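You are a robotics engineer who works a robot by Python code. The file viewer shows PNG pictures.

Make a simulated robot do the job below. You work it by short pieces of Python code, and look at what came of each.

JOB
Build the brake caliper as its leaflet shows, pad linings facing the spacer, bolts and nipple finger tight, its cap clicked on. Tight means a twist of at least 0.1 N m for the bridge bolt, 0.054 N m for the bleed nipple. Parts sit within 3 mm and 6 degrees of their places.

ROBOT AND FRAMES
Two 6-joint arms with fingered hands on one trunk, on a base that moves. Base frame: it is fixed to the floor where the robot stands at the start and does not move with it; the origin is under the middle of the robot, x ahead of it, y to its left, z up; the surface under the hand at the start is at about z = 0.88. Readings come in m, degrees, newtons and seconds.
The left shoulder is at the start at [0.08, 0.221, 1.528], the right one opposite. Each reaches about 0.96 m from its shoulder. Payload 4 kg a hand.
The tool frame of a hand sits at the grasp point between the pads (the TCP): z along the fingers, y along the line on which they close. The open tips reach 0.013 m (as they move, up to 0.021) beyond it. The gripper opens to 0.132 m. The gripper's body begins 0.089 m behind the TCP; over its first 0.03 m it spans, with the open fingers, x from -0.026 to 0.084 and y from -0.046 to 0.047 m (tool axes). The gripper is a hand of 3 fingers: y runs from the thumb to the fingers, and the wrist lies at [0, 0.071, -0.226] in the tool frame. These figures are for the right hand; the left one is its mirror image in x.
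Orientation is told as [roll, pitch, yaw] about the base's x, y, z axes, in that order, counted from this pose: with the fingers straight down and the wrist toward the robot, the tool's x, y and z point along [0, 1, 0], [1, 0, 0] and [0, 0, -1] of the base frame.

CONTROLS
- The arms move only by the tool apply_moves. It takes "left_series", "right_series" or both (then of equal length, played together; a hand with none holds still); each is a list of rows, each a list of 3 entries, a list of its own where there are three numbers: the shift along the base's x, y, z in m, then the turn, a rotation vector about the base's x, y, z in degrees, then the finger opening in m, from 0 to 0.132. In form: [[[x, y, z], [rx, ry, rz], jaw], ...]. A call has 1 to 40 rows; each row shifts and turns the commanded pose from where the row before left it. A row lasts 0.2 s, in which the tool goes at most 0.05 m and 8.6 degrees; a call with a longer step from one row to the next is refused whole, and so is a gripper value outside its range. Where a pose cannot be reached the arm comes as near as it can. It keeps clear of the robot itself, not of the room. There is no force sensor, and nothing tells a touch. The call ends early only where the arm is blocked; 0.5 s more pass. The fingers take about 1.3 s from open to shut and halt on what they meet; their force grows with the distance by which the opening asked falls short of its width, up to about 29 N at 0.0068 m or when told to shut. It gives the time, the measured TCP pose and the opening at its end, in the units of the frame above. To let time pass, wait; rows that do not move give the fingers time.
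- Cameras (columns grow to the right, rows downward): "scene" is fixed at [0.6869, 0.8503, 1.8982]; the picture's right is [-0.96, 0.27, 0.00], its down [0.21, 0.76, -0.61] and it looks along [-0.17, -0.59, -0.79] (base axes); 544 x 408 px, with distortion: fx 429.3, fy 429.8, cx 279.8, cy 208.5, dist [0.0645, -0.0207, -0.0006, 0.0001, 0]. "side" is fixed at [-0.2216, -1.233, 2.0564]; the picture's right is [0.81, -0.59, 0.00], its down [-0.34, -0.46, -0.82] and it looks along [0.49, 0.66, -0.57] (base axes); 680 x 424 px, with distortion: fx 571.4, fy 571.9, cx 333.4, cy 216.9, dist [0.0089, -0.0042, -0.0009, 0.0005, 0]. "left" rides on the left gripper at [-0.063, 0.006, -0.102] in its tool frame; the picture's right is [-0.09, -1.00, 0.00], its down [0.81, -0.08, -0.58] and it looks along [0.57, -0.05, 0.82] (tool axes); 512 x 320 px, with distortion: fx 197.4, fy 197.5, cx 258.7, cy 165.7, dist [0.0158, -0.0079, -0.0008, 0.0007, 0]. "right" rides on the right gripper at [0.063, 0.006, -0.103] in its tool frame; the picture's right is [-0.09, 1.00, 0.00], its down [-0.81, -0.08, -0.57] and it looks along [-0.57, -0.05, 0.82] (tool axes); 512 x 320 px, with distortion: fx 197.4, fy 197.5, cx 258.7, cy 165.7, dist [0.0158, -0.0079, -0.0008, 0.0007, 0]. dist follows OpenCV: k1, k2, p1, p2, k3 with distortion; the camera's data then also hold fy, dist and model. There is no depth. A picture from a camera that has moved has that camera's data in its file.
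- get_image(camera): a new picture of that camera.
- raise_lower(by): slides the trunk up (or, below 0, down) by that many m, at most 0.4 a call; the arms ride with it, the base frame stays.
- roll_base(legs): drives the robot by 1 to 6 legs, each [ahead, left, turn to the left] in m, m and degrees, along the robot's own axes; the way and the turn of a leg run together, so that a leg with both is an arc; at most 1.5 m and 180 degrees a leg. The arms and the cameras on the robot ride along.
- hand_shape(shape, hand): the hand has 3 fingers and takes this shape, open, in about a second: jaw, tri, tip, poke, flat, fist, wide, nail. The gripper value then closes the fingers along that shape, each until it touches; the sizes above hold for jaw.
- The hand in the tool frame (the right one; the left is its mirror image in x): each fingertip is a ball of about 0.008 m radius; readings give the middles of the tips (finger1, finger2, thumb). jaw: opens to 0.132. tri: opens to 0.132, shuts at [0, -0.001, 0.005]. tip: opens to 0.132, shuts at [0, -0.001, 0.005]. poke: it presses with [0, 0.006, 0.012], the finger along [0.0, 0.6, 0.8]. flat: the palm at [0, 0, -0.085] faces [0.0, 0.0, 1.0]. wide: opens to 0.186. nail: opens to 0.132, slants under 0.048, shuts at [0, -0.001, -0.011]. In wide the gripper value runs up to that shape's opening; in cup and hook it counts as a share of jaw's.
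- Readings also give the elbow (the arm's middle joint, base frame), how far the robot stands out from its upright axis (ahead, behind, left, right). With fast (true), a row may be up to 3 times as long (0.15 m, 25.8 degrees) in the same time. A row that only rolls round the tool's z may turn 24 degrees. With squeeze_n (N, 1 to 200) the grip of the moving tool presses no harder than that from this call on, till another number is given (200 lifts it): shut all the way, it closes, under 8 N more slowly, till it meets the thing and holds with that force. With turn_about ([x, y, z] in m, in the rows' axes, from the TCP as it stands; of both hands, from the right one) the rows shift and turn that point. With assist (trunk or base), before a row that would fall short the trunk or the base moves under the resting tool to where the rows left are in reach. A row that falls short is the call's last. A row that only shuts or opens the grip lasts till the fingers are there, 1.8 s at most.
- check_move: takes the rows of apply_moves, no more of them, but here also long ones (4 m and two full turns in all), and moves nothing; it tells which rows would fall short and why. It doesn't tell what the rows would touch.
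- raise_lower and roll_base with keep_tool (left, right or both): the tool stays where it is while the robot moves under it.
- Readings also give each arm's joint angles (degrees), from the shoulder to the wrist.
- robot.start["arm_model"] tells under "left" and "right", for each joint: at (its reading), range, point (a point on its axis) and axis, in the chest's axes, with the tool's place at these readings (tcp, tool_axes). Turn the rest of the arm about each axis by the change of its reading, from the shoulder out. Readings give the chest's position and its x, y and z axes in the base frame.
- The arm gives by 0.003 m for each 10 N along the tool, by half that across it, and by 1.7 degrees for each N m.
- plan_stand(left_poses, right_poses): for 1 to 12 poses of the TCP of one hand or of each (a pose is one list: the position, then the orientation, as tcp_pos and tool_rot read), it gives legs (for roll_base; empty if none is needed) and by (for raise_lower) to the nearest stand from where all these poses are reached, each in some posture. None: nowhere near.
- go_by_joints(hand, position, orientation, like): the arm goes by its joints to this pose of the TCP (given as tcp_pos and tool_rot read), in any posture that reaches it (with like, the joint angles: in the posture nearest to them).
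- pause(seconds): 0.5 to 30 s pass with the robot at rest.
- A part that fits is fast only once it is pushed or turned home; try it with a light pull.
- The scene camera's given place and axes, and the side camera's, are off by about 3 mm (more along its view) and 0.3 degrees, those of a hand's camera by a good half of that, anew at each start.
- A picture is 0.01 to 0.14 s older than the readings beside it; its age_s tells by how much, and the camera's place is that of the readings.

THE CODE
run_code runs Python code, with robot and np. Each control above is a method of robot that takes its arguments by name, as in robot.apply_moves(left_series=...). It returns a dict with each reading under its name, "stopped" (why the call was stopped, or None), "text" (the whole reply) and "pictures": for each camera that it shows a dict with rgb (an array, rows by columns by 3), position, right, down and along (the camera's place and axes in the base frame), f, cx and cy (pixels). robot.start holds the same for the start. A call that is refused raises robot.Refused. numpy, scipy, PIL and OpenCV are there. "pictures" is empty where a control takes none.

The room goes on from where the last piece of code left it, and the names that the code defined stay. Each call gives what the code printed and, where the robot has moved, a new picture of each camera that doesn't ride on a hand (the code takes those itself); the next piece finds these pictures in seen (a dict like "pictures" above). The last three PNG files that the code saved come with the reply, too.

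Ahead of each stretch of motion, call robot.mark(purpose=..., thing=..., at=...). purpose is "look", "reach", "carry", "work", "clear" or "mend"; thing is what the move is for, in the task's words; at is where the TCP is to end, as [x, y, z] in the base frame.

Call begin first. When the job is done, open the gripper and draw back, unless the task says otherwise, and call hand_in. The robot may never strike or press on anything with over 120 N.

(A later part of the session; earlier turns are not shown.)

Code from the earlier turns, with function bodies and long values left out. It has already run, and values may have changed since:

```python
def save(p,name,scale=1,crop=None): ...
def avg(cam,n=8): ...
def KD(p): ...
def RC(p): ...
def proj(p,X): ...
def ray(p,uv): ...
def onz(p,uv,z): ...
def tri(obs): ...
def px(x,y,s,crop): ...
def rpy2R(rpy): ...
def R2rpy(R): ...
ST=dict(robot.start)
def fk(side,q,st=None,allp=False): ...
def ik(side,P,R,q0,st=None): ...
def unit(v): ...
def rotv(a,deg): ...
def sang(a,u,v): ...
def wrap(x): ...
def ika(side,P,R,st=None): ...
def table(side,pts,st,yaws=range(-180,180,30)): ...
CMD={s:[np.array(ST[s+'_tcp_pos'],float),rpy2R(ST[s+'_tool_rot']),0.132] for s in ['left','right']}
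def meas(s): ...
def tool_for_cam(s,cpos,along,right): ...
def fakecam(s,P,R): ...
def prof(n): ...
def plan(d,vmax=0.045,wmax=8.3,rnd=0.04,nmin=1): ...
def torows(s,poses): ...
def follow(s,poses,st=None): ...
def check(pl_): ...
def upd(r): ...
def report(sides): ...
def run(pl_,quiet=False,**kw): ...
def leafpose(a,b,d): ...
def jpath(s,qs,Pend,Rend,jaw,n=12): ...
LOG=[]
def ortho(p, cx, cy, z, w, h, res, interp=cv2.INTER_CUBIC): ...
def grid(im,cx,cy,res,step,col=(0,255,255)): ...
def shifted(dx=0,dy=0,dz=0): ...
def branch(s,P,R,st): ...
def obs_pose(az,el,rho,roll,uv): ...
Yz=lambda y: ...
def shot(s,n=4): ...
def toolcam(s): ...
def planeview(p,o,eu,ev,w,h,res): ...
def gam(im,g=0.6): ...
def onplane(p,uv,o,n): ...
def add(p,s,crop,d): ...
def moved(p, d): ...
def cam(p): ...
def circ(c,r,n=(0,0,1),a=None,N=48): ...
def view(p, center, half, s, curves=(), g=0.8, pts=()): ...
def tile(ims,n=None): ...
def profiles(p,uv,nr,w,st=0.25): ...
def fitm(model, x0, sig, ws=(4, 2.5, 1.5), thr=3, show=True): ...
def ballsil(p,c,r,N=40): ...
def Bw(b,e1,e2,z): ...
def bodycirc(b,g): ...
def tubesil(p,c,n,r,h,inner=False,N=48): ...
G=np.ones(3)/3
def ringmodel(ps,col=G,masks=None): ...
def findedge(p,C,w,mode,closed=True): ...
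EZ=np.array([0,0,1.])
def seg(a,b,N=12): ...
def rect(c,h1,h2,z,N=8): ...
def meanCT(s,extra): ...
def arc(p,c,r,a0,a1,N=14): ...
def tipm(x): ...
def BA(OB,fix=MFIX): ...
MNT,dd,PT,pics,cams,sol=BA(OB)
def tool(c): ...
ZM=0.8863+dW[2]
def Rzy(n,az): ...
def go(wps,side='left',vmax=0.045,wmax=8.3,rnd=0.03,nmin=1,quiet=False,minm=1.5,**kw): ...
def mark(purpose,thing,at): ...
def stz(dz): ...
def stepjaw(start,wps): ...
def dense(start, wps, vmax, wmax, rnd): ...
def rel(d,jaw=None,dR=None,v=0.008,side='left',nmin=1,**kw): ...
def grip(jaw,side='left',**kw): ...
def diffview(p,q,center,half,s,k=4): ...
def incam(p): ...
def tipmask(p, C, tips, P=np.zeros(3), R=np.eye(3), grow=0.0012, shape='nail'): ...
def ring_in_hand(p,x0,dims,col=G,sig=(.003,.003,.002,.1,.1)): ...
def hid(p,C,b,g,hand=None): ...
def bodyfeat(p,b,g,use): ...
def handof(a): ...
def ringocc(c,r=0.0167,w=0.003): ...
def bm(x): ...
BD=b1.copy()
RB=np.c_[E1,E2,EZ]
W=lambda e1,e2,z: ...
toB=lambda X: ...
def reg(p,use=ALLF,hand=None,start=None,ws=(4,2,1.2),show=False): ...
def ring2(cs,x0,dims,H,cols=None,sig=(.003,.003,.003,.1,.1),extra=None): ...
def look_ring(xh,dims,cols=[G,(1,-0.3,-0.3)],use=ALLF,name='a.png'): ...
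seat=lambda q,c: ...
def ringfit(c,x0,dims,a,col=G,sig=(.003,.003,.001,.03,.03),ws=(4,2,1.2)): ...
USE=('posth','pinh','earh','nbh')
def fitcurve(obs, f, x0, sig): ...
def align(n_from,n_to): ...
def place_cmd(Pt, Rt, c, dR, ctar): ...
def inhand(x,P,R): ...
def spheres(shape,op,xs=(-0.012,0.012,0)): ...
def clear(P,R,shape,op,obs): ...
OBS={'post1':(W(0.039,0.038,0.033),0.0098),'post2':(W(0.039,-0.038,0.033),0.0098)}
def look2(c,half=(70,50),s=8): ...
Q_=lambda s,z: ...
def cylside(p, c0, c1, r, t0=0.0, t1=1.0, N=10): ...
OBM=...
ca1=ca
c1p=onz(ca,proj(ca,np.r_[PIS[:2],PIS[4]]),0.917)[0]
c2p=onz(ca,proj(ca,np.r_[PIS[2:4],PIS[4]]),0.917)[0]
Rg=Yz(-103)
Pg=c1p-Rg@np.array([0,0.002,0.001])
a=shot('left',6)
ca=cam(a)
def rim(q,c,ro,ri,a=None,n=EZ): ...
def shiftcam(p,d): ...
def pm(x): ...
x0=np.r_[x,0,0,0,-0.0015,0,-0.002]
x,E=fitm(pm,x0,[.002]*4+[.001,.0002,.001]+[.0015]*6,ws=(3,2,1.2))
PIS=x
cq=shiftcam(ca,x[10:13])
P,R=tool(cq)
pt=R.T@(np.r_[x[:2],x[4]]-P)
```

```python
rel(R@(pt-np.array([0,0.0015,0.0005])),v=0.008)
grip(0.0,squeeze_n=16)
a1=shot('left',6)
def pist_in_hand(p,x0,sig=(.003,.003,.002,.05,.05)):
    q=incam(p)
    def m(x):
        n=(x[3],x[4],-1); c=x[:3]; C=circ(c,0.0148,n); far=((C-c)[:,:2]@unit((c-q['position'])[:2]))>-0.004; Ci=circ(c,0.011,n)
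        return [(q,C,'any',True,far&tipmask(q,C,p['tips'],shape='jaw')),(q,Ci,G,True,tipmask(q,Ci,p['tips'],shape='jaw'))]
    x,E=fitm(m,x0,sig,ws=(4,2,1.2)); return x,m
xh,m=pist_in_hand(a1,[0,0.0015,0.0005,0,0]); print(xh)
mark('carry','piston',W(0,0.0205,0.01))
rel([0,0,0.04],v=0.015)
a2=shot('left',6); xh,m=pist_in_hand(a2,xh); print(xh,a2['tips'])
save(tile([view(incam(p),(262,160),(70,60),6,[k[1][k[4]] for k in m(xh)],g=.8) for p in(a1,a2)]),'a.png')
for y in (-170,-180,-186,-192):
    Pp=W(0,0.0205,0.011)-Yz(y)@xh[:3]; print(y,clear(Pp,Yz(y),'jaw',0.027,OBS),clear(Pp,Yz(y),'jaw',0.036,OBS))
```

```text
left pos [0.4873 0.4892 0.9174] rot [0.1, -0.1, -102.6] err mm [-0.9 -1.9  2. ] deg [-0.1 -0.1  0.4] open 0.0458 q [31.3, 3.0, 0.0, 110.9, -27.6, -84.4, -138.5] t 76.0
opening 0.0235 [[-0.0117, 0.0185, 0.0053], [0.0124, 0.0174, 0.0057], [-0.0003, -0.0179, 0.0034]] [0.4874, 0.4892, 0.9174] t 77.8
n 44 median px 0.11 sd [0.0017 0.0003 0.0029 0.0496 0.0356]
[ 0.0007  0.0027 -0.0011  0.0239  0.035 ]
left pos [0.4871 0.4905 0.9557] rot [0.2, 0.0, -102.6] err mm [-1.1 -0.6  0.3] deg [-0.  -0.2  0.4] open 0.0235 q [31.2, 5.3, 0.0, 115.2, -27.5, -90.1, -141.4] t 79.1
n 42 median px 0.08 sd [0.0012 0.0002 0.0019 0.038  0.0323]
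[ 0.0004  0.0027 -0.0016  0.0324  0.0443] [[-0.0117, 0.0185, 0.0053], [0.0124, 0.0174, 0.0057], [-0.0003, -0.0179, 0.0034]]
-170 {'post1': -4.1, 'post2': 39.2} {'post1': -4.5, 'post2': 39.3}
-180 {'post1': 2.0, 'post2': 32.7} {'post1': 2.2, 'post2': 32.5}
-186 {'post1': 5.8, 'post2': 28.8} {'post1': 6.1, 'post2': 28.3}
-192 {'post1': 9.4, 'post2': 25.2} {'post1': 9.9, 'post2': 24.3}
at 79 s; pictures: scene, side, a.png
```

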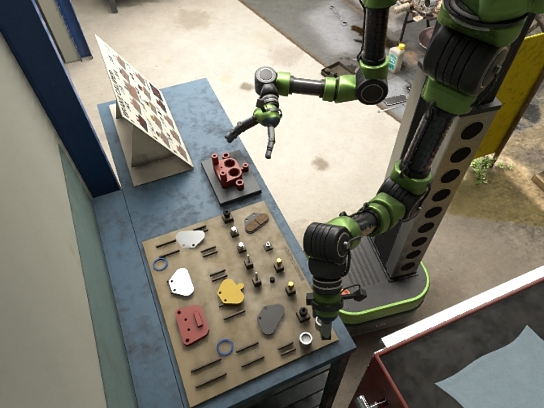

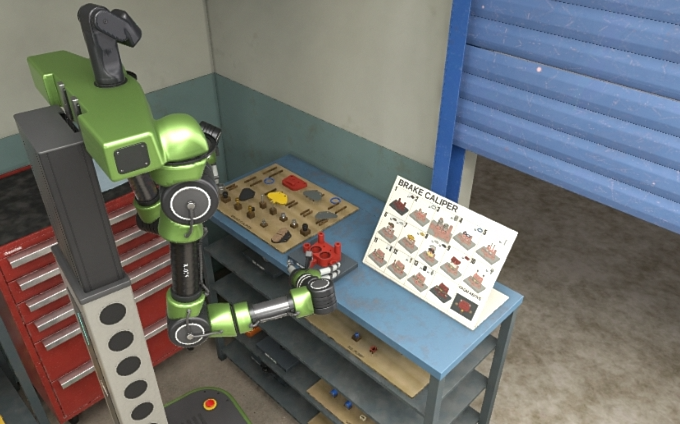

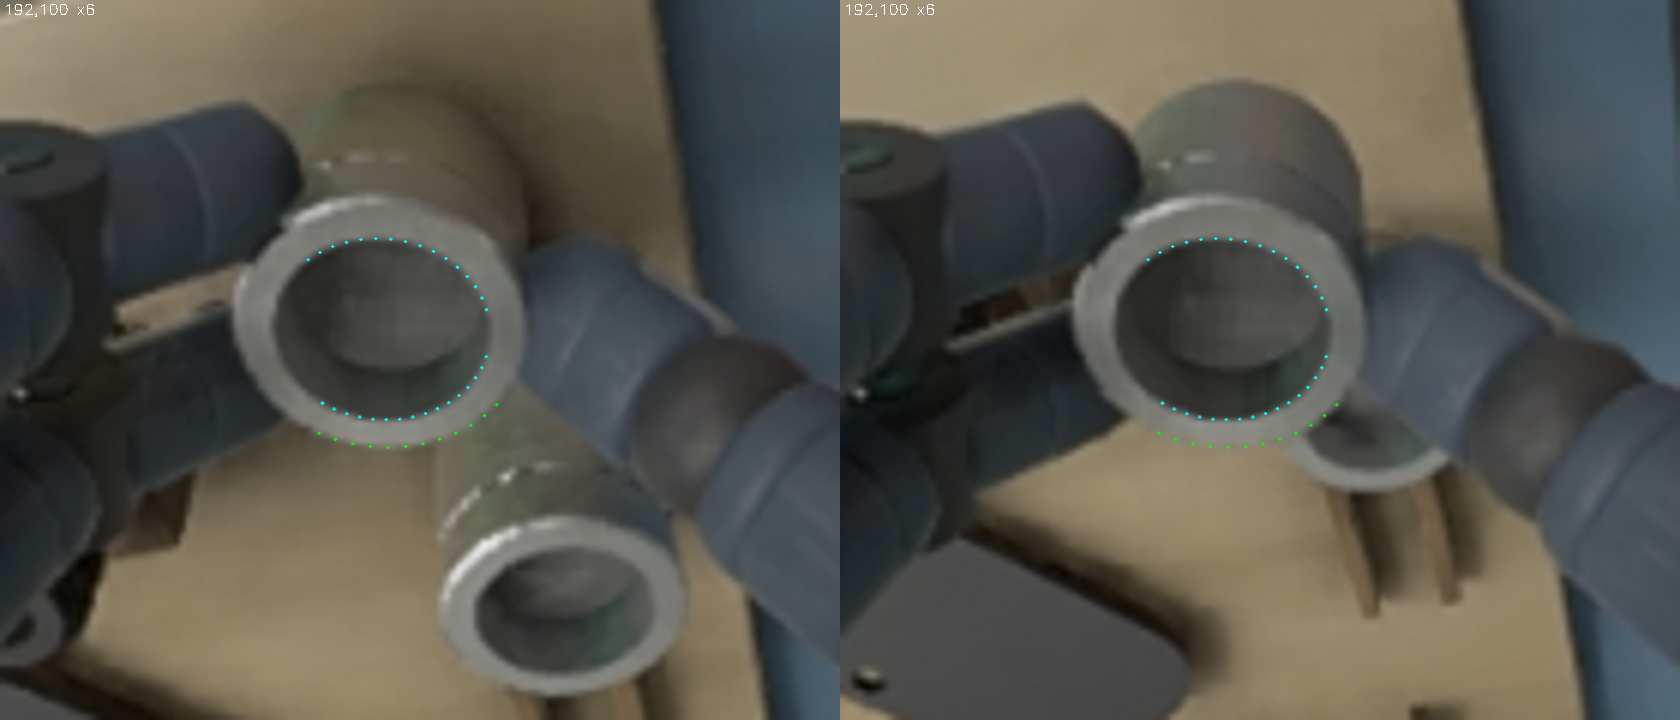

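```python
HP=0.029
Rp=Yz(-186); Pp=W(0,0.0205,HP+0.006)-Rp@xh[:3]+[0.0009,0.0005,-0.0005]
go([(np.array([0.50,0.43,0.99]),Yz(-110),0),(np.array([0.55,0.15,1.0]),Yz(-155),0),(Pp+[-0.003,0.01,0.028],Rp,0),(Pp,Rp,0,0.012)],rnd=0.025)
def cylocc(c0,c1,r):
    def f(p,C):
        o=np.array(p['position']); ok=np.ones(len(C),bool); d=C-o; L=np.linalg.norm(d,axis=1); d=d/L[:,None]
        for t in np.linspace(0,1,10):
            c=c0+(c1-c0)*t; s=d@(c-o); ok&=~((np.linalg.norm(c-o-d*s[:,None],axis=1)<r+0.001)&(s<L))
        return ok
    return f
def look_pist(xh,use=USE,fit=True):
    a=shot('left',6); b=shot('right',6); H=handof(a); c=H['P']+H['R']@xh[:3]; H['extra']=cylocc(c-EZ*0.004,c-EZ*(HP-0.004),0.0155)
    la=reg(a,use,hand=H); rb=reg(b,use,hand=H); P,R=tool(la); nw=R@[xh[3],xh[4],-1]
    x0=np.r_[P+R@xh[:3],nw[0]/nw[2],nw[1]/nw[2],HP]
    def m(x):
        n=unit([x[3],x[4],1]); t=x[:3]; bt=t-n*x[5]; o=[]
        tm=lambda q,C: tipmask(q,C,a['tips'],P,R,shape='jaw',grow=0.0005)
        o+=[(la,C,md,cl,mk&tm(la,C)) for _,C,md,cl,mk in rim(la,t,0.0148,0.011,None,n)]
        for q in (la,rb):
            C=circ(bt+n*0.0005,0.0146,n); near=((C-bt)[:,:2]@unit((q['position']-bt)[:2]))>0.006
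            o.append((q,C,(1,-0.5,-0.5),True,near&tm(q,C)&(bt[2]>BD[2]+0.001)))
            for L in cylside(q,t,bt,0.0148,0.35,0.92): o.append((q,L,'any',False,tm(q,L)&(L[:,2]>BD[2]+0.001)))
        o+=[(rb,C,md,cl,mk&tm(rb,C)) for _,C,md,cl,mk in rim(rb,t,0.0148,0.011,None,n)]
        return o
    x,E=fitm(m,x0,[.002,.002,.002,.04,.04,.001],ws=(2.5,1.5,1.0)); n=unit([x[3],x[4],1])
    print('tool',toB(P)*1e3,'top',toB(x[:3])*1e3,'bottom',toB(x[:3]-n*x[5])*1e3,'tilt',x[3:5],'h',x[5]); M=m(x)
    cc=x[:3]-n*0.016
    save(tile([view(q,cc,h,s,[np.vstack([k[1][k[4]] for k in M if k[0] is q]),q['feat']]) for q,h,s in((la,(55,55),7),(rb,(38,38),10))]),'a.png')
    return x,la,rb
x,la,rb=look_pist(xh)
```

```text
left pos [ 0.5886 -0.0416  0.9646] rot [0.3, 0.0, 174.4] err mm [0.1 1.1 2.1] deg [-0.3  0.   0.4] open 0.0234 q [-34.1, 15.1, 0.0, 103.5, -17.9, -82.3, -154.8] t 84.1
n 100 median px 0.17 sd [0.0002 0.0002 0.0002 0.0153 0.0175 0.0004]
tool [ 1.1983 22.7522 33.7669] top [ 0.0584 22.8757 35.8022] bottom [ 1.0214 23.8606  5.5036] tilt [-0.0267 -0.0368] h 0.030329881513049824
at 84 s; pictures: scene, side, a.png
```

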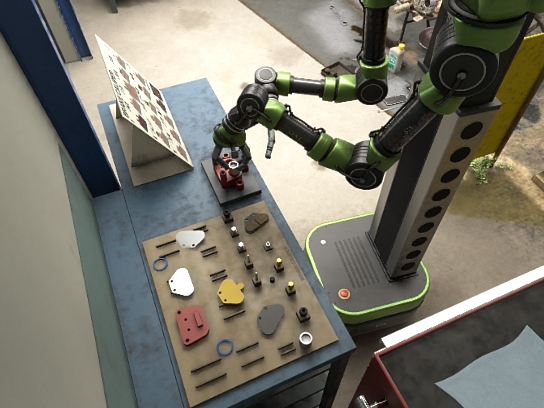

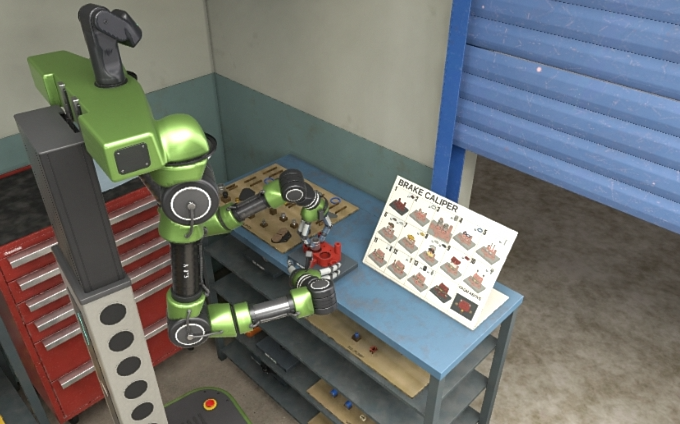

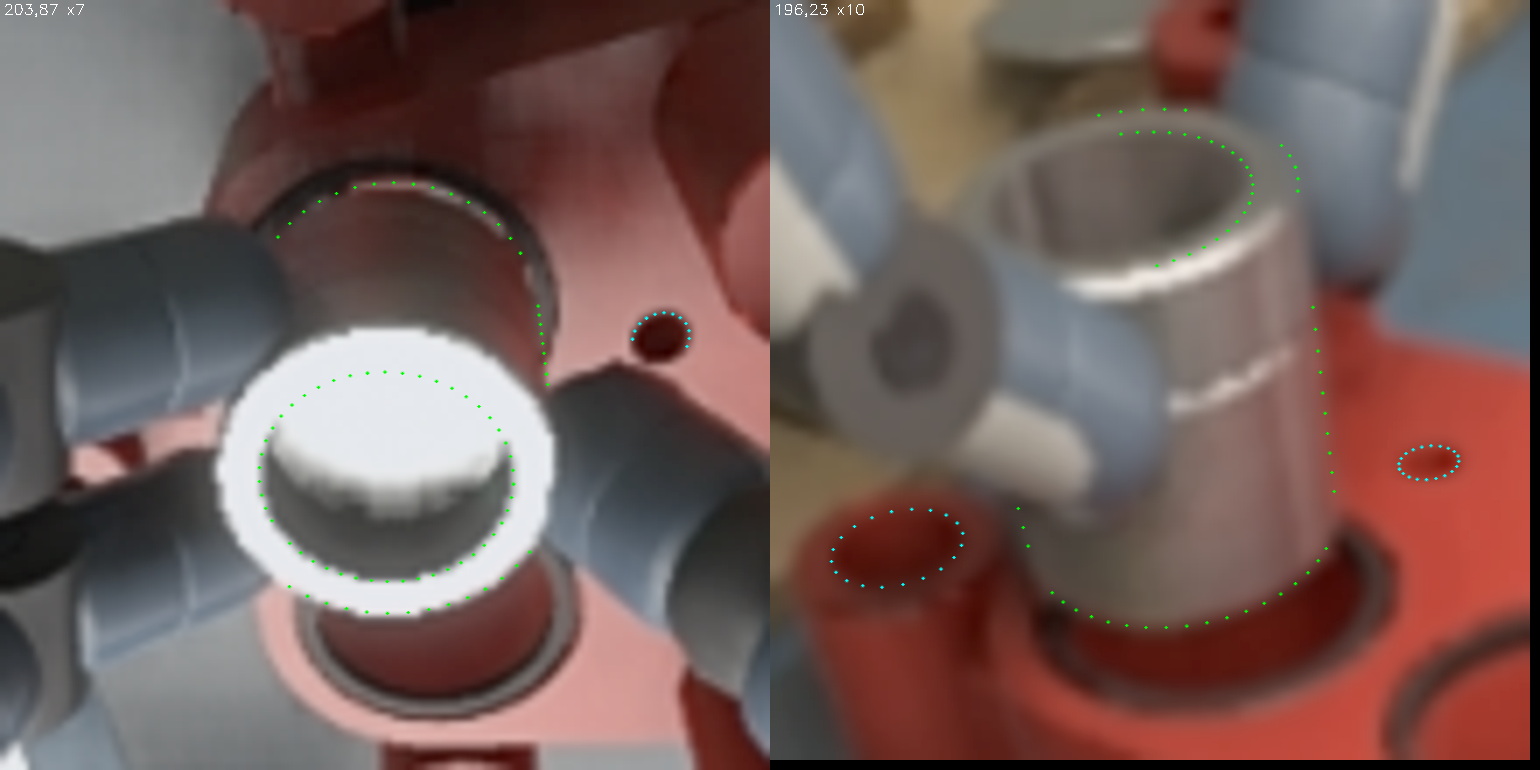

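```python
HP=0.030; P,R=tool(la); n=unit([x[3],x[4],1]); xh=inhand(x,P,R); print(xh)
Pn,Rn=place_cmd(P,R,x[:3]-n*x[5],align(n,EZ),W(0,0.0205,0.0012))
go([(Pn,Rn,0,0.003)],wmax=2)
x,la,rb=look_pist(xh)
```

```text
[ 0.0002  0.0011 -0.002   0.0484  0.0209]
left pos [ 0.5874 -0.0443  0.9596] rot [2.3, -1.0, 174.5] err mm [-1.4  0.9  1.4] deg [-0.1 -0.3  0.5] open 0.0234 q [-33.2, 15.3, 0.0, 102.7, -15.4, -81.9, -154.3] t 85.1
n 91 median px 0.14 sd [0.0002 0.0002 0.0002 0.0138 0.0182 0.0007]
tool [ 1.3734 19.3803 29.4994] top [ 0.3038 19.6681 31.5928] bottom [ 0.2232 19.5314  2.5444] tilt [0.0021 0.0051] h 0.029048782839424428
at 85 s; pictures: scene, side, a.png
```

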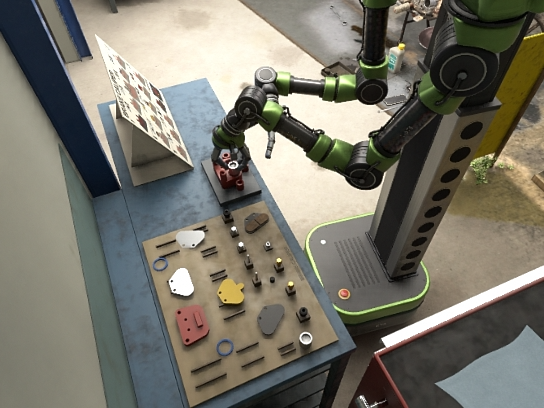

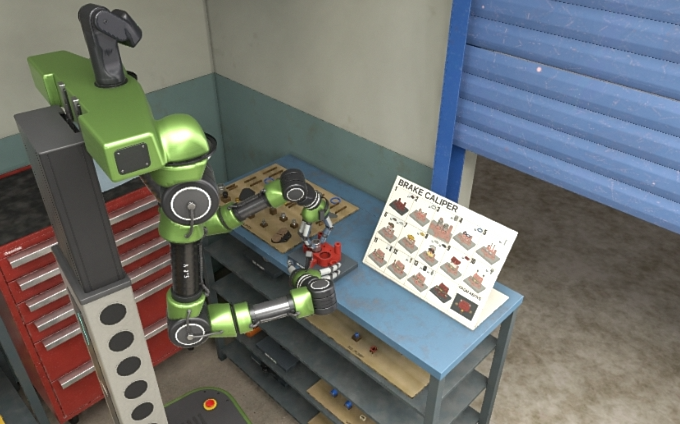

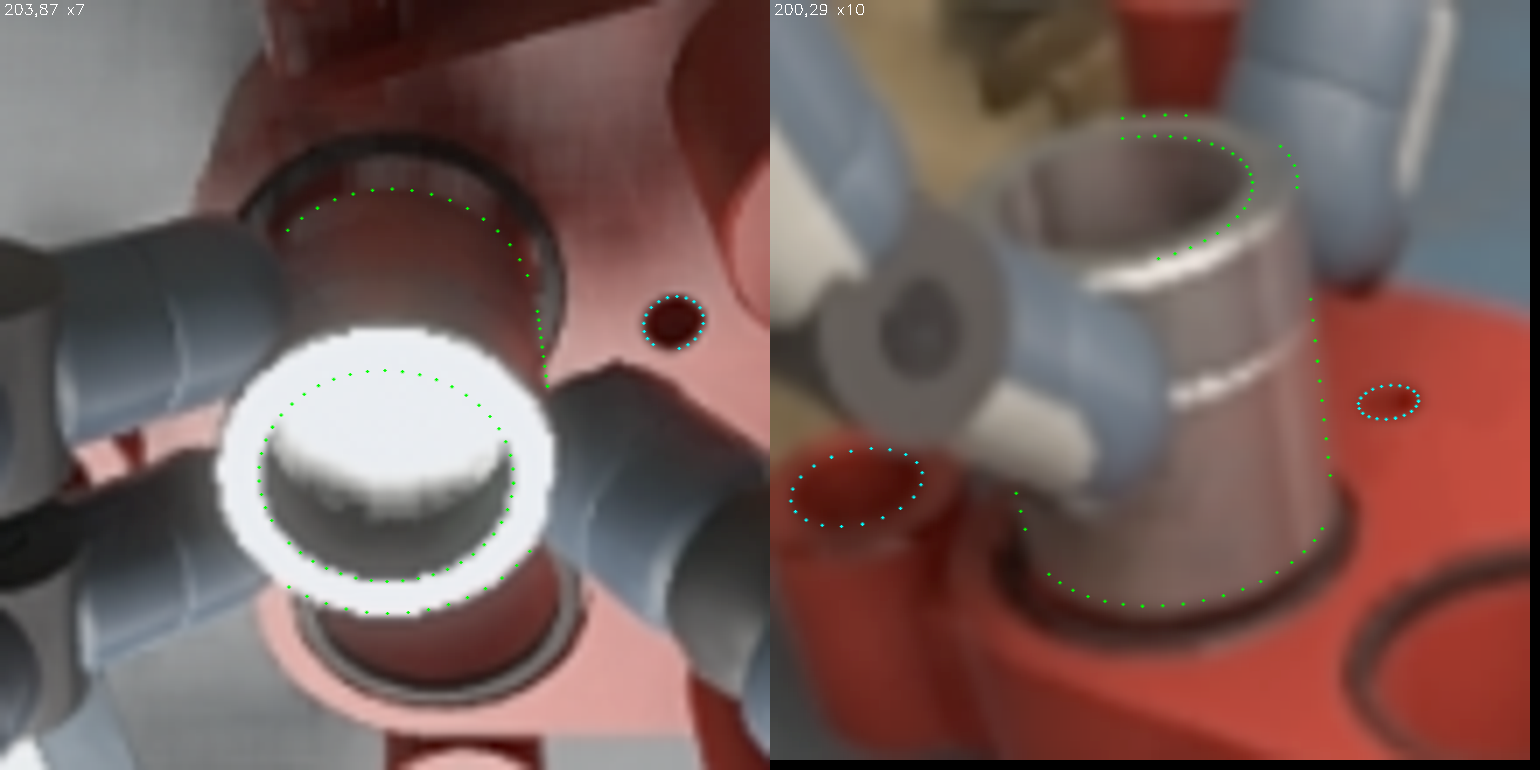

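```python
P0,R0_,j=CMD['left']; d=RB@np.array([-0.0002,0.00095,0])
go([(P0+d-EZ*0.0008,R0_,0,0.002),(P0+d-EZ*0.009,R0_,0,0.003)],rnd=0)
x,la,rb=look_pist(xh)
```

```text
left pos [ 0.5865 -0.0444  0.9506] rot [2.4, -1.3, 174.4] err mm [-1.9 -0.2  1.4] deg [-0.1  0.   0.4] open 0.023 q [-33.1, 14.7, 0.0, 101.8, -15.4, -80.6, -154.0] t 86.5
n 84 median px 0.20 sd [0.0002 0.0002 0.0002 0.0185 0.0211 0.002 ]
tool [ 1.2303 19.8637 20.4641] top [ 0.1614 20.1953 22.819 ] bottom [ 0.2889 20.6322 -7.1754] tilt [-0.0021 -0.015 ] h 0.029997891013423764
at 86 s; pictures: scene, side, a.png
```

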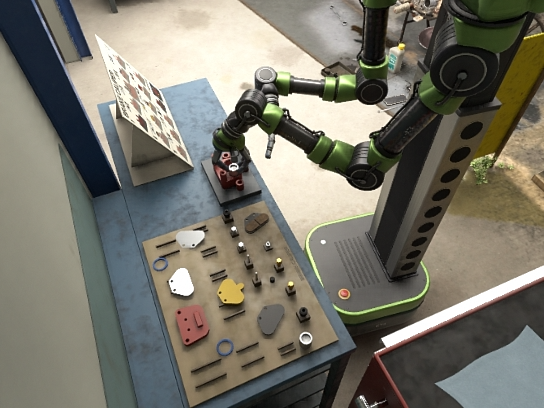

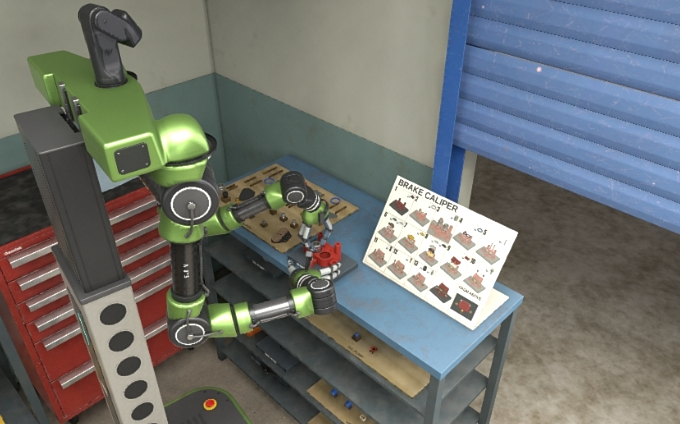

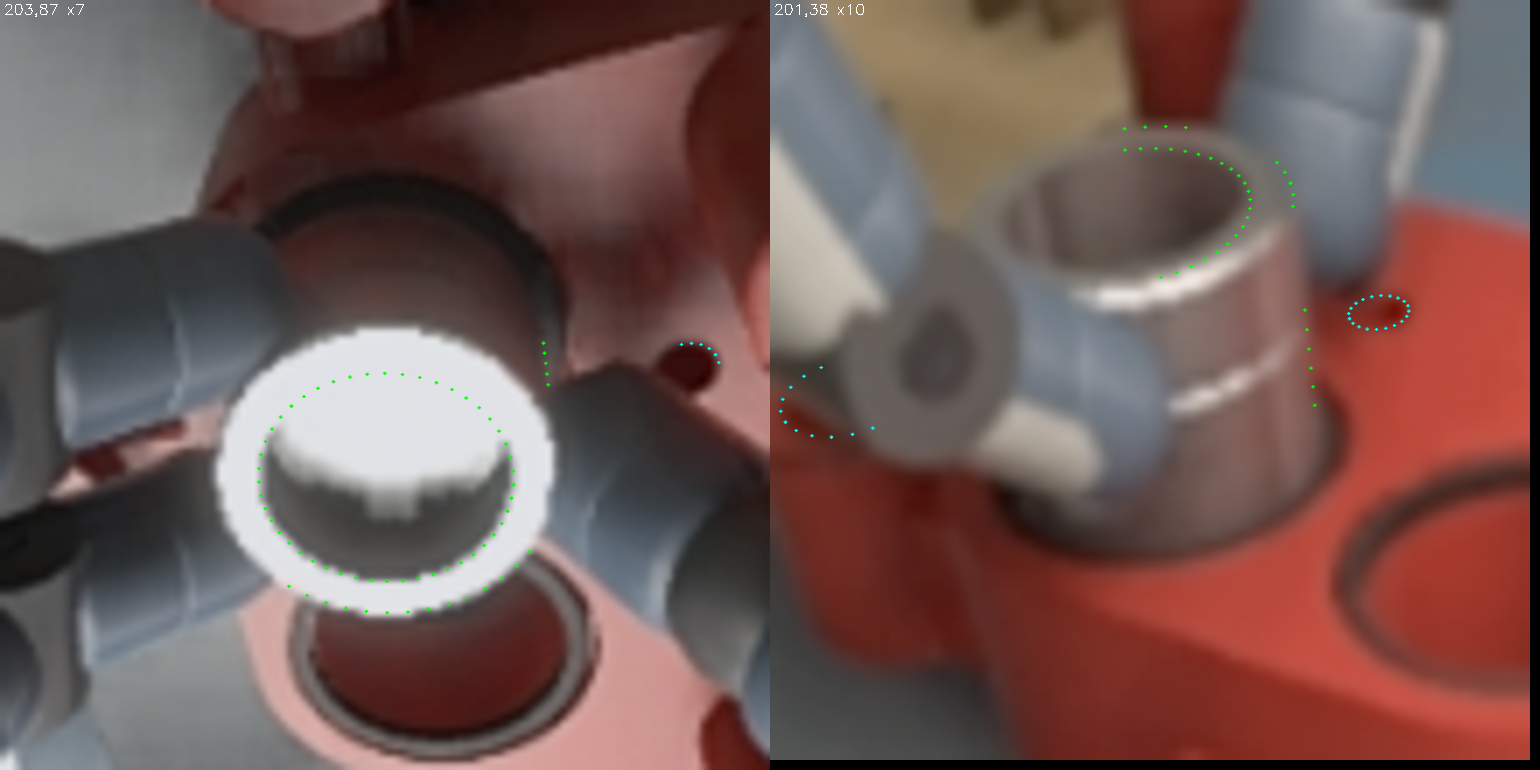

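```python
rel([0,0,-0.0045],v=0.003)
mark('clear','piston',CMD['left'][0])
grip(0.034)
def pist_top(e2,z0,use=USE,name='a.png'):
    a=shot('left',6); b=shot('right',6); H=handof(a); c=W(0,e2,z0); H['extra']=cylocc(c-EZ*0.006,W(0,e2,0),0.0155)
    la=reg(a,use,hand=H); rb=reg(b,use,hand=H); P,R=tool(la); best=None
    def m(x):
        o=[]
        for q in (la,rb): o+=[(q,C,md,cl,mk&tipmask(q,C,a['tips'],P,R,shape=a['shape'],grow=0.0005)) for _,C,md,cl,mk in rim(q,W(0,e2,0)+x,0.0148,0.011)]
        return o
    for z in np.arange(0.003,0.021,0.001):
        sc=sum((findedge(q,C,0.75,md,cl)[2]*mk).sum() for q,C,md,cl,mk in m(np.array([0,0,z])))
        if best is None or sc>best[0]: best=(sc,z)
    x,E=fitm(m,[0,0,best[1]],[.0005,.0005,.003],ws=(2,1.2)); print('tool',toB(P)*1e3,'piston top',x*1e3); M=m(x)
    save(tile([view(q,W(0,e2,0.006),h,s,[np.vstack([k[1][k[4]] for k in M if k[0] is q]),q['feat']]) for q,h,s in((la,(55,55),7),(rb,(38,38),10))]),name)
    return x,la,rb
x,la,rb=pist_top(0.0205,0.012)
```

```text
left pos [ 0.587  -0.0439  0.9457] rot [2.4, -1.3, 174.4] err mm [-1.4  0.3  1. ] deg [-0.1  0.   0.4] open 0.023 q [-33.1, 14.5, 0.0, 101.3, -15.4, -79.9, -153.8] t 87.2
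opening 0.0341 [[-0.0122, 0.0243, 0.0046], [0.0121, 0.025, 0.0056], [0.0004, -0.0261, 0.0033]] [0.5871, -0.0441, 0.9459] t 88.6
n 96 median px 0.15 sd [0.0001 0.0002 0.0002]
tool [ 1.5682 19.7596 15.4518] piston top [0.0839 0.5911 6.6831]
at 89 s; pictures: scene, side, a.png
```

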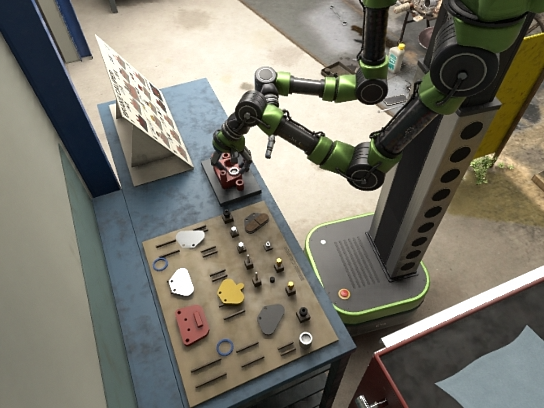

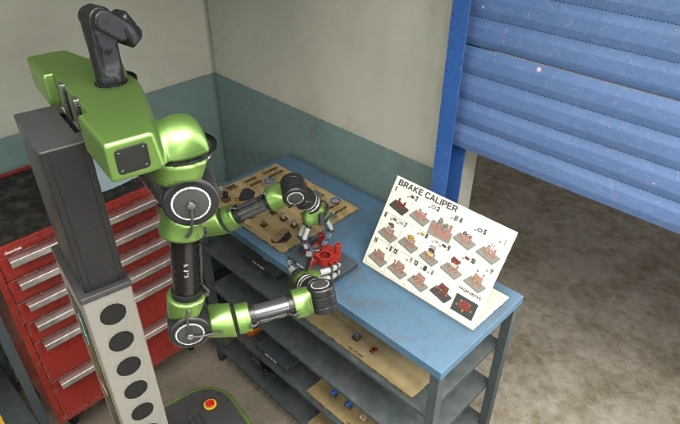

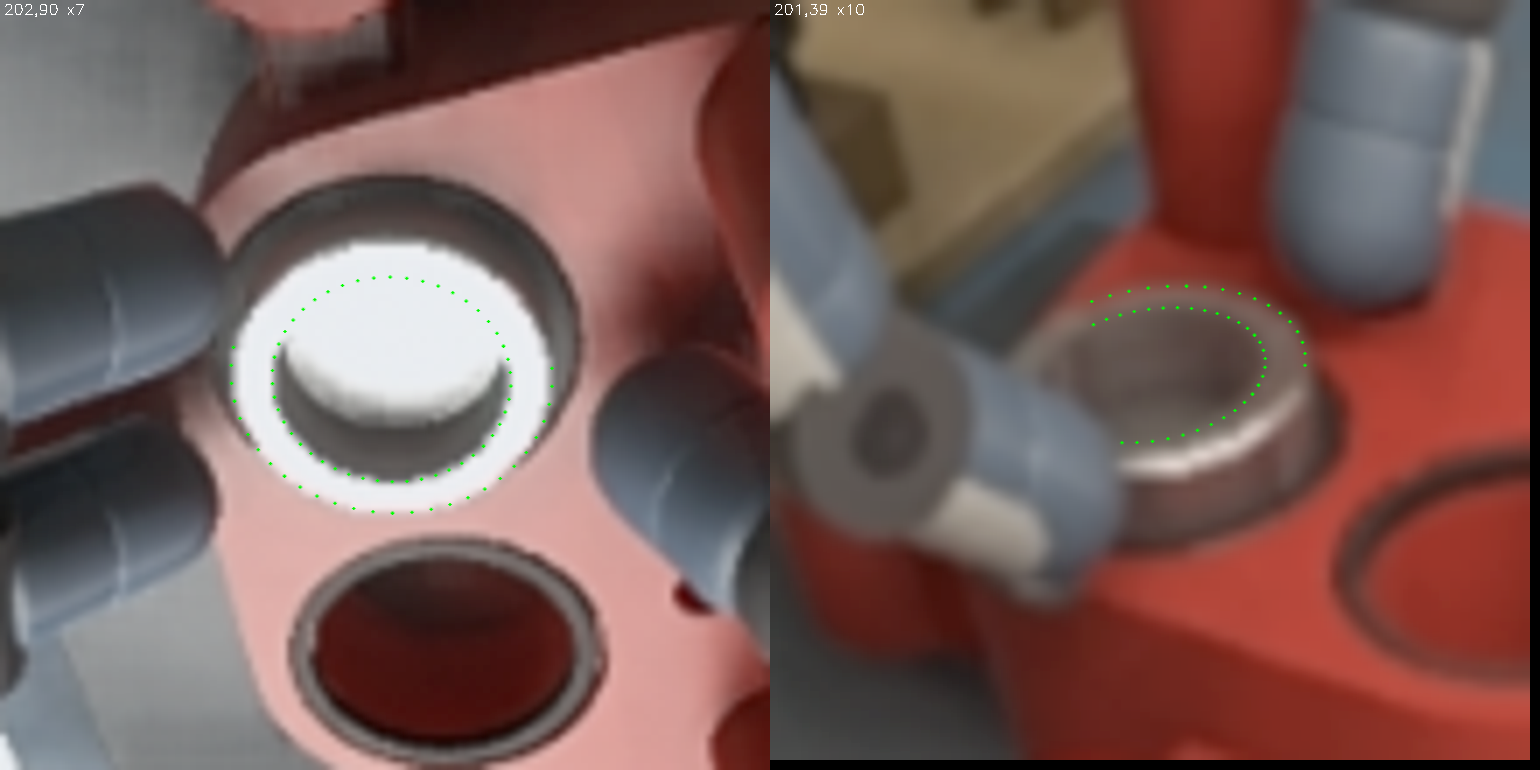

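```python
cands=[p for p in LOG if p['side']=='left' and p['shape']=='nail' and abs(p['tcp'][0][1]+0.0935)<0.0003]
p=cands[0]; q=reg(p,USE,hand=handof(p))
p2=[p for p in LOG if p['side']=='left' and p['shape']=='nail' and abs(p['open']-0.0304)<0.0002][0]; q2=reg(p2,USE,hand=handof(p2))
def floorarc(q,e2,d):
    c=W(0,e2,-d); C=circ(c,0.0151,N=72); return C[((C-c)[:,:2]@unit((c-q['position'])[:2]))>0.002]
ims=[view(qq,W(0,0.0205,-0.005),(48,48),9,[floorarc(qq,0.0205,d) for d in (0.020,0.023,0.026)],g=.45) for qq in (q,q2)]
save(tile(ims),'a.png')
```

```text
at 89 s; pictures: a.png
```

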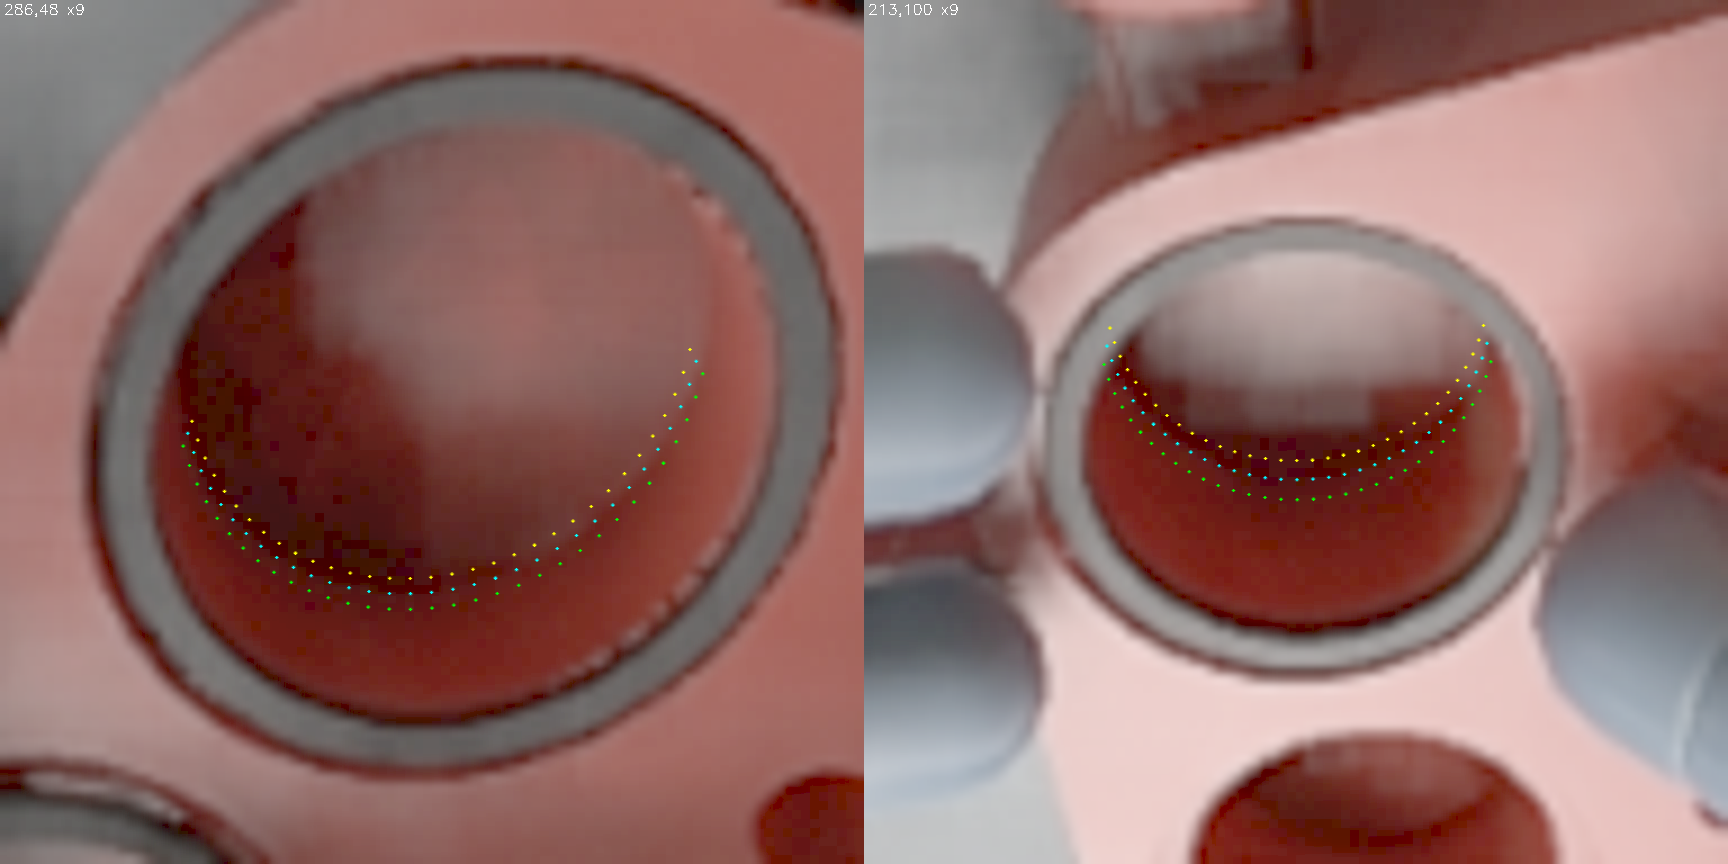

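```python
P,R=tool(la); P0,R0_,j=CMD['left']; offs=P0-P
Rl=rotv(EZ,0)@Yz(-186)
mark('work','piston',W(0,0.0205,0.019))
go([(W(0.001,0.0205,0.026)+offs,Rl,0.034,0.006)],quiet=True)
go([(W(0.0005,0.0205,0.024)+offs,Rl,0.003,0.002),(W(0.0005,0.0205,0.0135)+offs,Rl,0.003,0.003)],rnd=0)
print(ST['left_fingertips'])
mark('reach','piston',np.r_[PIS[2:4],PIS[4]])
Ph=np.r_[PIS[2:4],PIS[4]+0.022]; Rg=Yz(-112)
OBM={'bush2':(np.r_[PT['bush2'][:2],0.926],0.0085),'stand':(np.r_[PT['bush2'][:2],0.905],0.018)}
print(clear(np.r_[PIS[2:4],PIS[4]],Rg,'jaw',0.044,OBM))
go([(W(0,0.0205,0.06)+offs,Rl,0.003,0.025),(np.array([0.55,0.2,0.995]),Yz(-150),0.044),(Ph+[0,-0.03,0.045],Rg,0.044),(Ph+[0.001,0.001,-0.001],Rg,0.044,0.02)],rnd=0.03)
a=shot('left',6); ca=cam(a); b=shot('right',8); rb=reg(b,USE)
x1,E=fitm(lambda x:rim(rb,W(0,0.0205,0)+x,0.0148,0.011),[0,0,0.0067],[.0003,.0003,.002],ws=(2,1.2)); print('piston 1 top',x1*1e3)
xh,m=pist_in_hand(a,np.r_[tool(ca)[1].T@(np.r_[PIS[2:4],PIS[4]]-tool(ca)[0]),0,0],sig=(.003,.003,.001,.003,.003)); print(xh)
save(tile([view(incam(a),(262,140),(70,60),6,[k[1][k[4]] for k in m(xh)],g=.8),view(rb,W(0,0.0205,0.005),(40,36),10)]),'a.png')
```

```text
left pos [ 0.5871 -0.0439  0.951 ] rot [0.2, 0.5, 174.5] err mm [-0.2 -0.2  8.3] deg [-0.2 -0.5  0.5] open 0.0036 q [-34.4, 14.5, 0.0, 101.8, -18.5, -80.1, -153.9] t 92.7
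[[-0.0116, 0.008, 0.0049], [0.0117, 0.0077, 0.0053], [0.0, -0.0106, 0.0027]]
{'bush2': 15.3, 'stand': 11.1}
left pos [0.5281 0.5053 0.9376] rot [0.3, 0.1, -111.7] err mm [-1.6  0.2  0.2] deg [-0.  -0.3  0.3] open 0.042 q [31.3, 9.1, 0.0, 107.1, -22.8, -82.6, -147.0] t 97.4
n 65 median px 0.12 sd [0.0004 0.0005 0.0004]
piston 1 top [0.0723 0.1098 6.9651]
n 75 median px 0.07 sd [0.0005 0.0001 0.0008 0.0059 0.0059]
[0.0029 0.0011 0.0213 0.0001 0.    ]
at 97 s; pictures: scene, side, a.png
```

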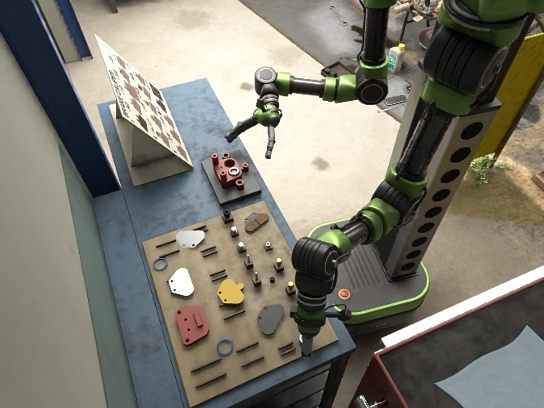

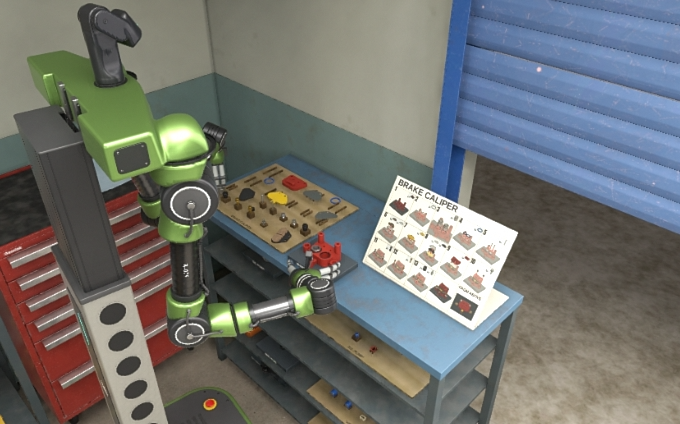

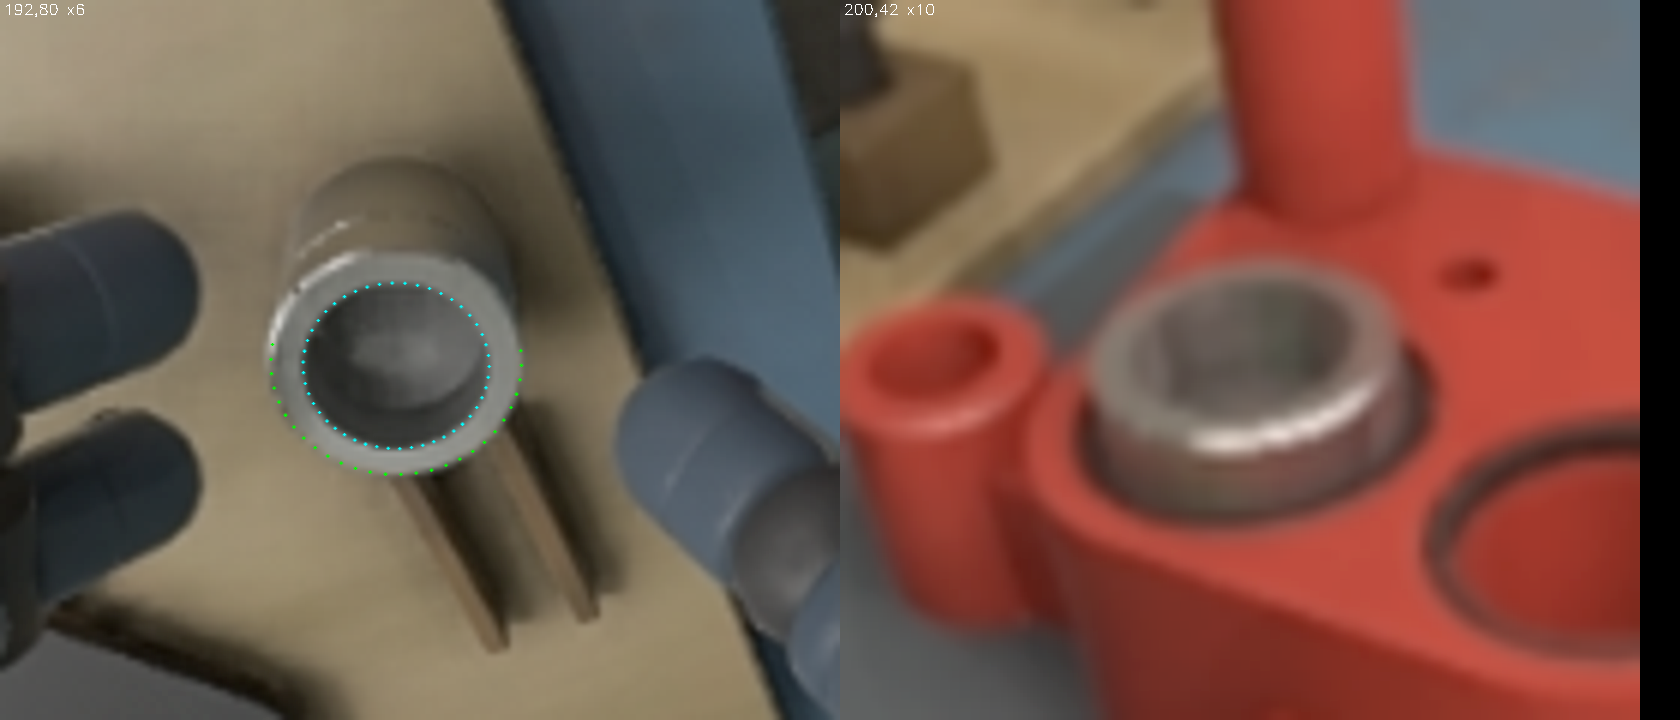

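```python
P,R=tool(ca)
rel(R@(xh[:3]-np.array([0,0.001,0.0005])),v=0.008)
grip(0.0,squeeze_n=16)
a1=shot('left',6); xh,m=pist_in_hand(a1,[0,0.0015,-0.0005,0.01,0.02],sig=(.002,.003,.001,.02,.02)); print(xh)
OBS['pist1']=(W(0,0.0205,0.007),0.0148)
for y in (-150,-156,-162,-168):
    Pp=W(0,-0.0205,0.018)-Yz(y)@xh[:3]; print(y,clear(Pp,Yz(y),'jaw',0.024,OBS),clear(Pp,Yz(y),'jaw',0.034,OBS))
Rp=Yz(-160); Pp=W(0,-0.0205,HP+0.005)-Rp@xh[:3]+[0.0005,-0.0005,-0.0005]
mark('carry','piston',Pp-EZ*0.017)
P0=CMD['left'][0]
go([(P0+[0,0,0.05],Rg,0,0.02),(np.array([0.535,0.42,0.995]),Yz(-118),0),(np.array([0.56,0.1,1.005]),Yz(-150),0),(Pp+[-0.004,0.008,0.03],Rp,0),(Pp,Rp,0,0.012)],rnd=0.025)
x,la,rb=look_pist(xh)
```

```text
left pos [0.5312 0.5043 0.9169] rot [0.3, 0.1, -111.7] err mm [-1.1  0.3  0.3] deg [-0.  -0.3  0.3] open 0.042 q [30.9, 8.4, 0.0, 104.4, -23.2, -79.7, -145.3] t 98.7
opening 0.0197 [[-0.0119, 0.02, 0.0062], [0.0118, 0.0169, 0.0048], [0.0005, -0.0195, 0.0031]] [0.5313, 0.5042, 0.9169] t 100.1
n 55 median px 0.07 sd [0.0006 0.0001 0.0011 0.0258 0.0258]
[-0.0018  0.002  -0.0006  0.0017  0.0234]
-150 {'post1': 28.4, 'post2': 8.9, 'pist1': 17.6} {'post1': 27.0, 'post2': 9.1, 'pist1': 18.9}
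-156 {'post1': 31.6, 'post2': 5.8, 'pist1': 19.0} {'post1': 30.6, 'post2': 5.6, 'pist1': 21.5}
-162 {'post1': 35.0, 'post2': 2.7, 'pist1': 16.9} {'post1': 34.3, 'post2': 2.1, 'pist1': 20.2}
-168 {'post1': 38.5, 'post2': -0.3, 'pist1': 14.8} {'post1': 37.9, 'post2': -1.4, 'pist1': 17.8}
left pos [ 0.5935 -0.0859  0.9648] rot [0.0, 0.0, -159.7] err mm [-0.3 -0.5  1.3] deg [0.  0.  0.3] open 0.0211 q [-40.6, 22.7, 0.0, 92.3, -34.3, -92.1, -127.6] t 105.3
n 65 median px 0.12 sd [0.0002 0.0005 0.0006 0.0175 0.0269 0.0007]
tool [  0.5654 -20.8193  35.5333] top [ -1.5101 -19.3341  36.4345] bottom [ -0.5808 -19.4938   6.2804] tilt [-0.0313  0.0007] h 0.030168757350333968
at 105 s; pictures: scene, side, a.png
```

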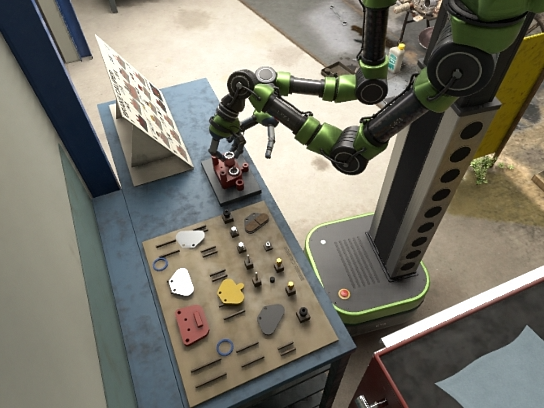

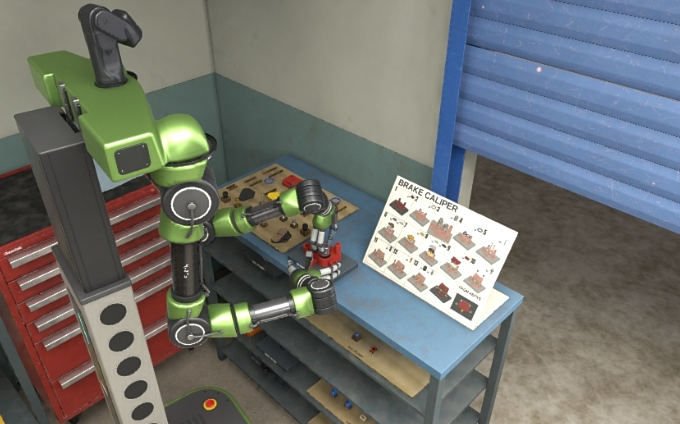

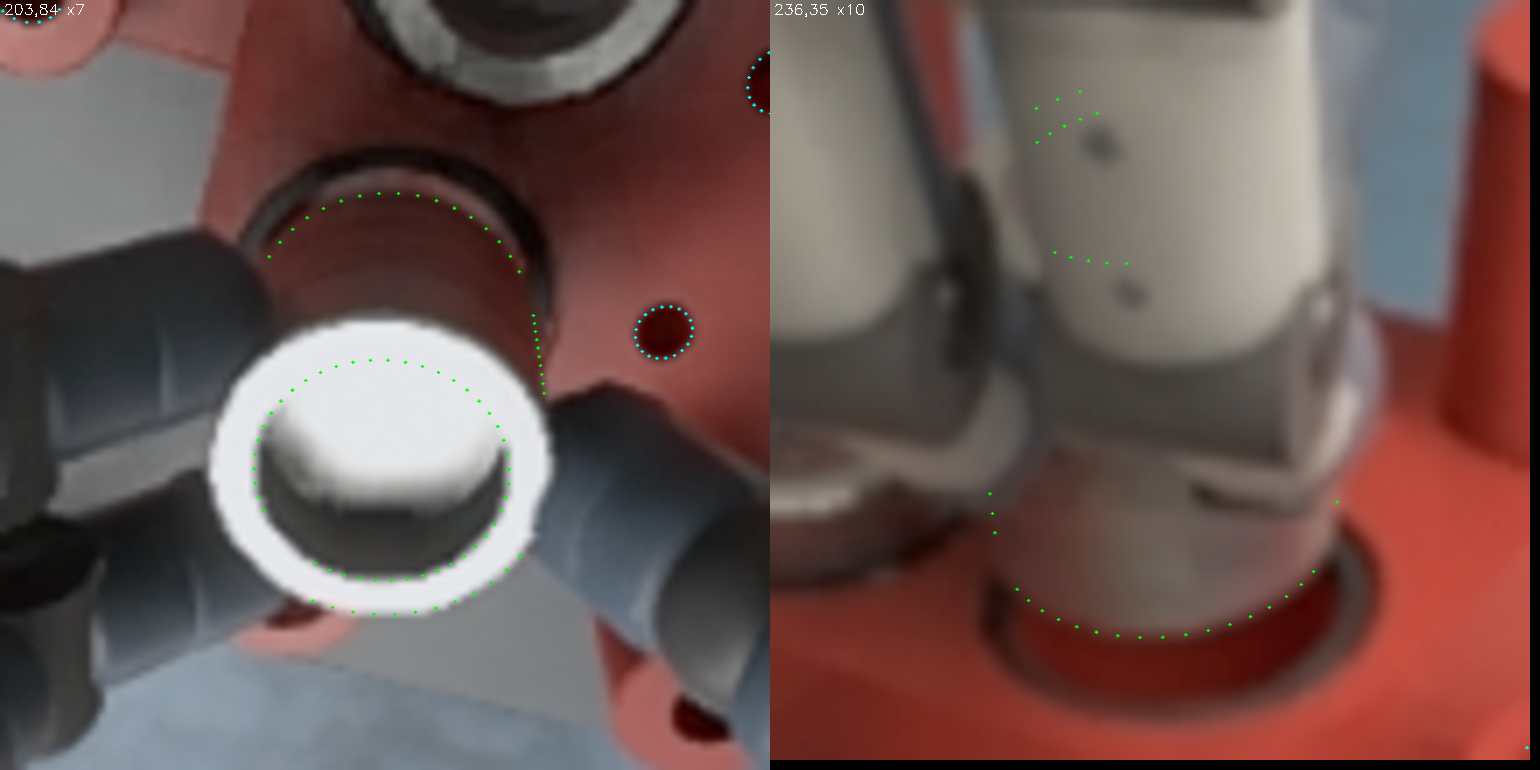

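```python
P,R=tool(la); n=unit([x[3],x[4],1]); xh=inhand(x,P,R); print(xh)
Pn,Rn=place_cmd(P,R,x[:3]-n*x[5],rotv(EZ,3)@align(n,EZ),W(0,-0.0205,0.0012))
go([(Pn,Rn,0,0.003)],wmax=2)
x,la,rb=look_pist(xh)
```

```text
[-0.0019  0.0017 -0.0009 -0.0092  0.0265]
left pos [ 0.5939 -0.0858  0.9594] rot [-0.7, -1.5, -156.8] err mm [-1.6  0.4  1. ] deg [ 0.1 -0.1  0.2] open 0.0211 q [-40.2, 24.1, 0.0, 89.6, -34.2, -93.8, -125.3] t 106.3
n 66 median px 0.11 sd [0.0002 0.0004 0.0006 0.0183 0.0217 0.0006]
tool [  1.5428 -22.1115  30.0685] top [ -0.6586 -20.5385  31.4007] bottom [ -0.8317 -20.4515   1.8048] tilt [ 0.0062 -0.0021] h 0.029596513035412903
at 106 s; pictures: scene, side, a.png
```

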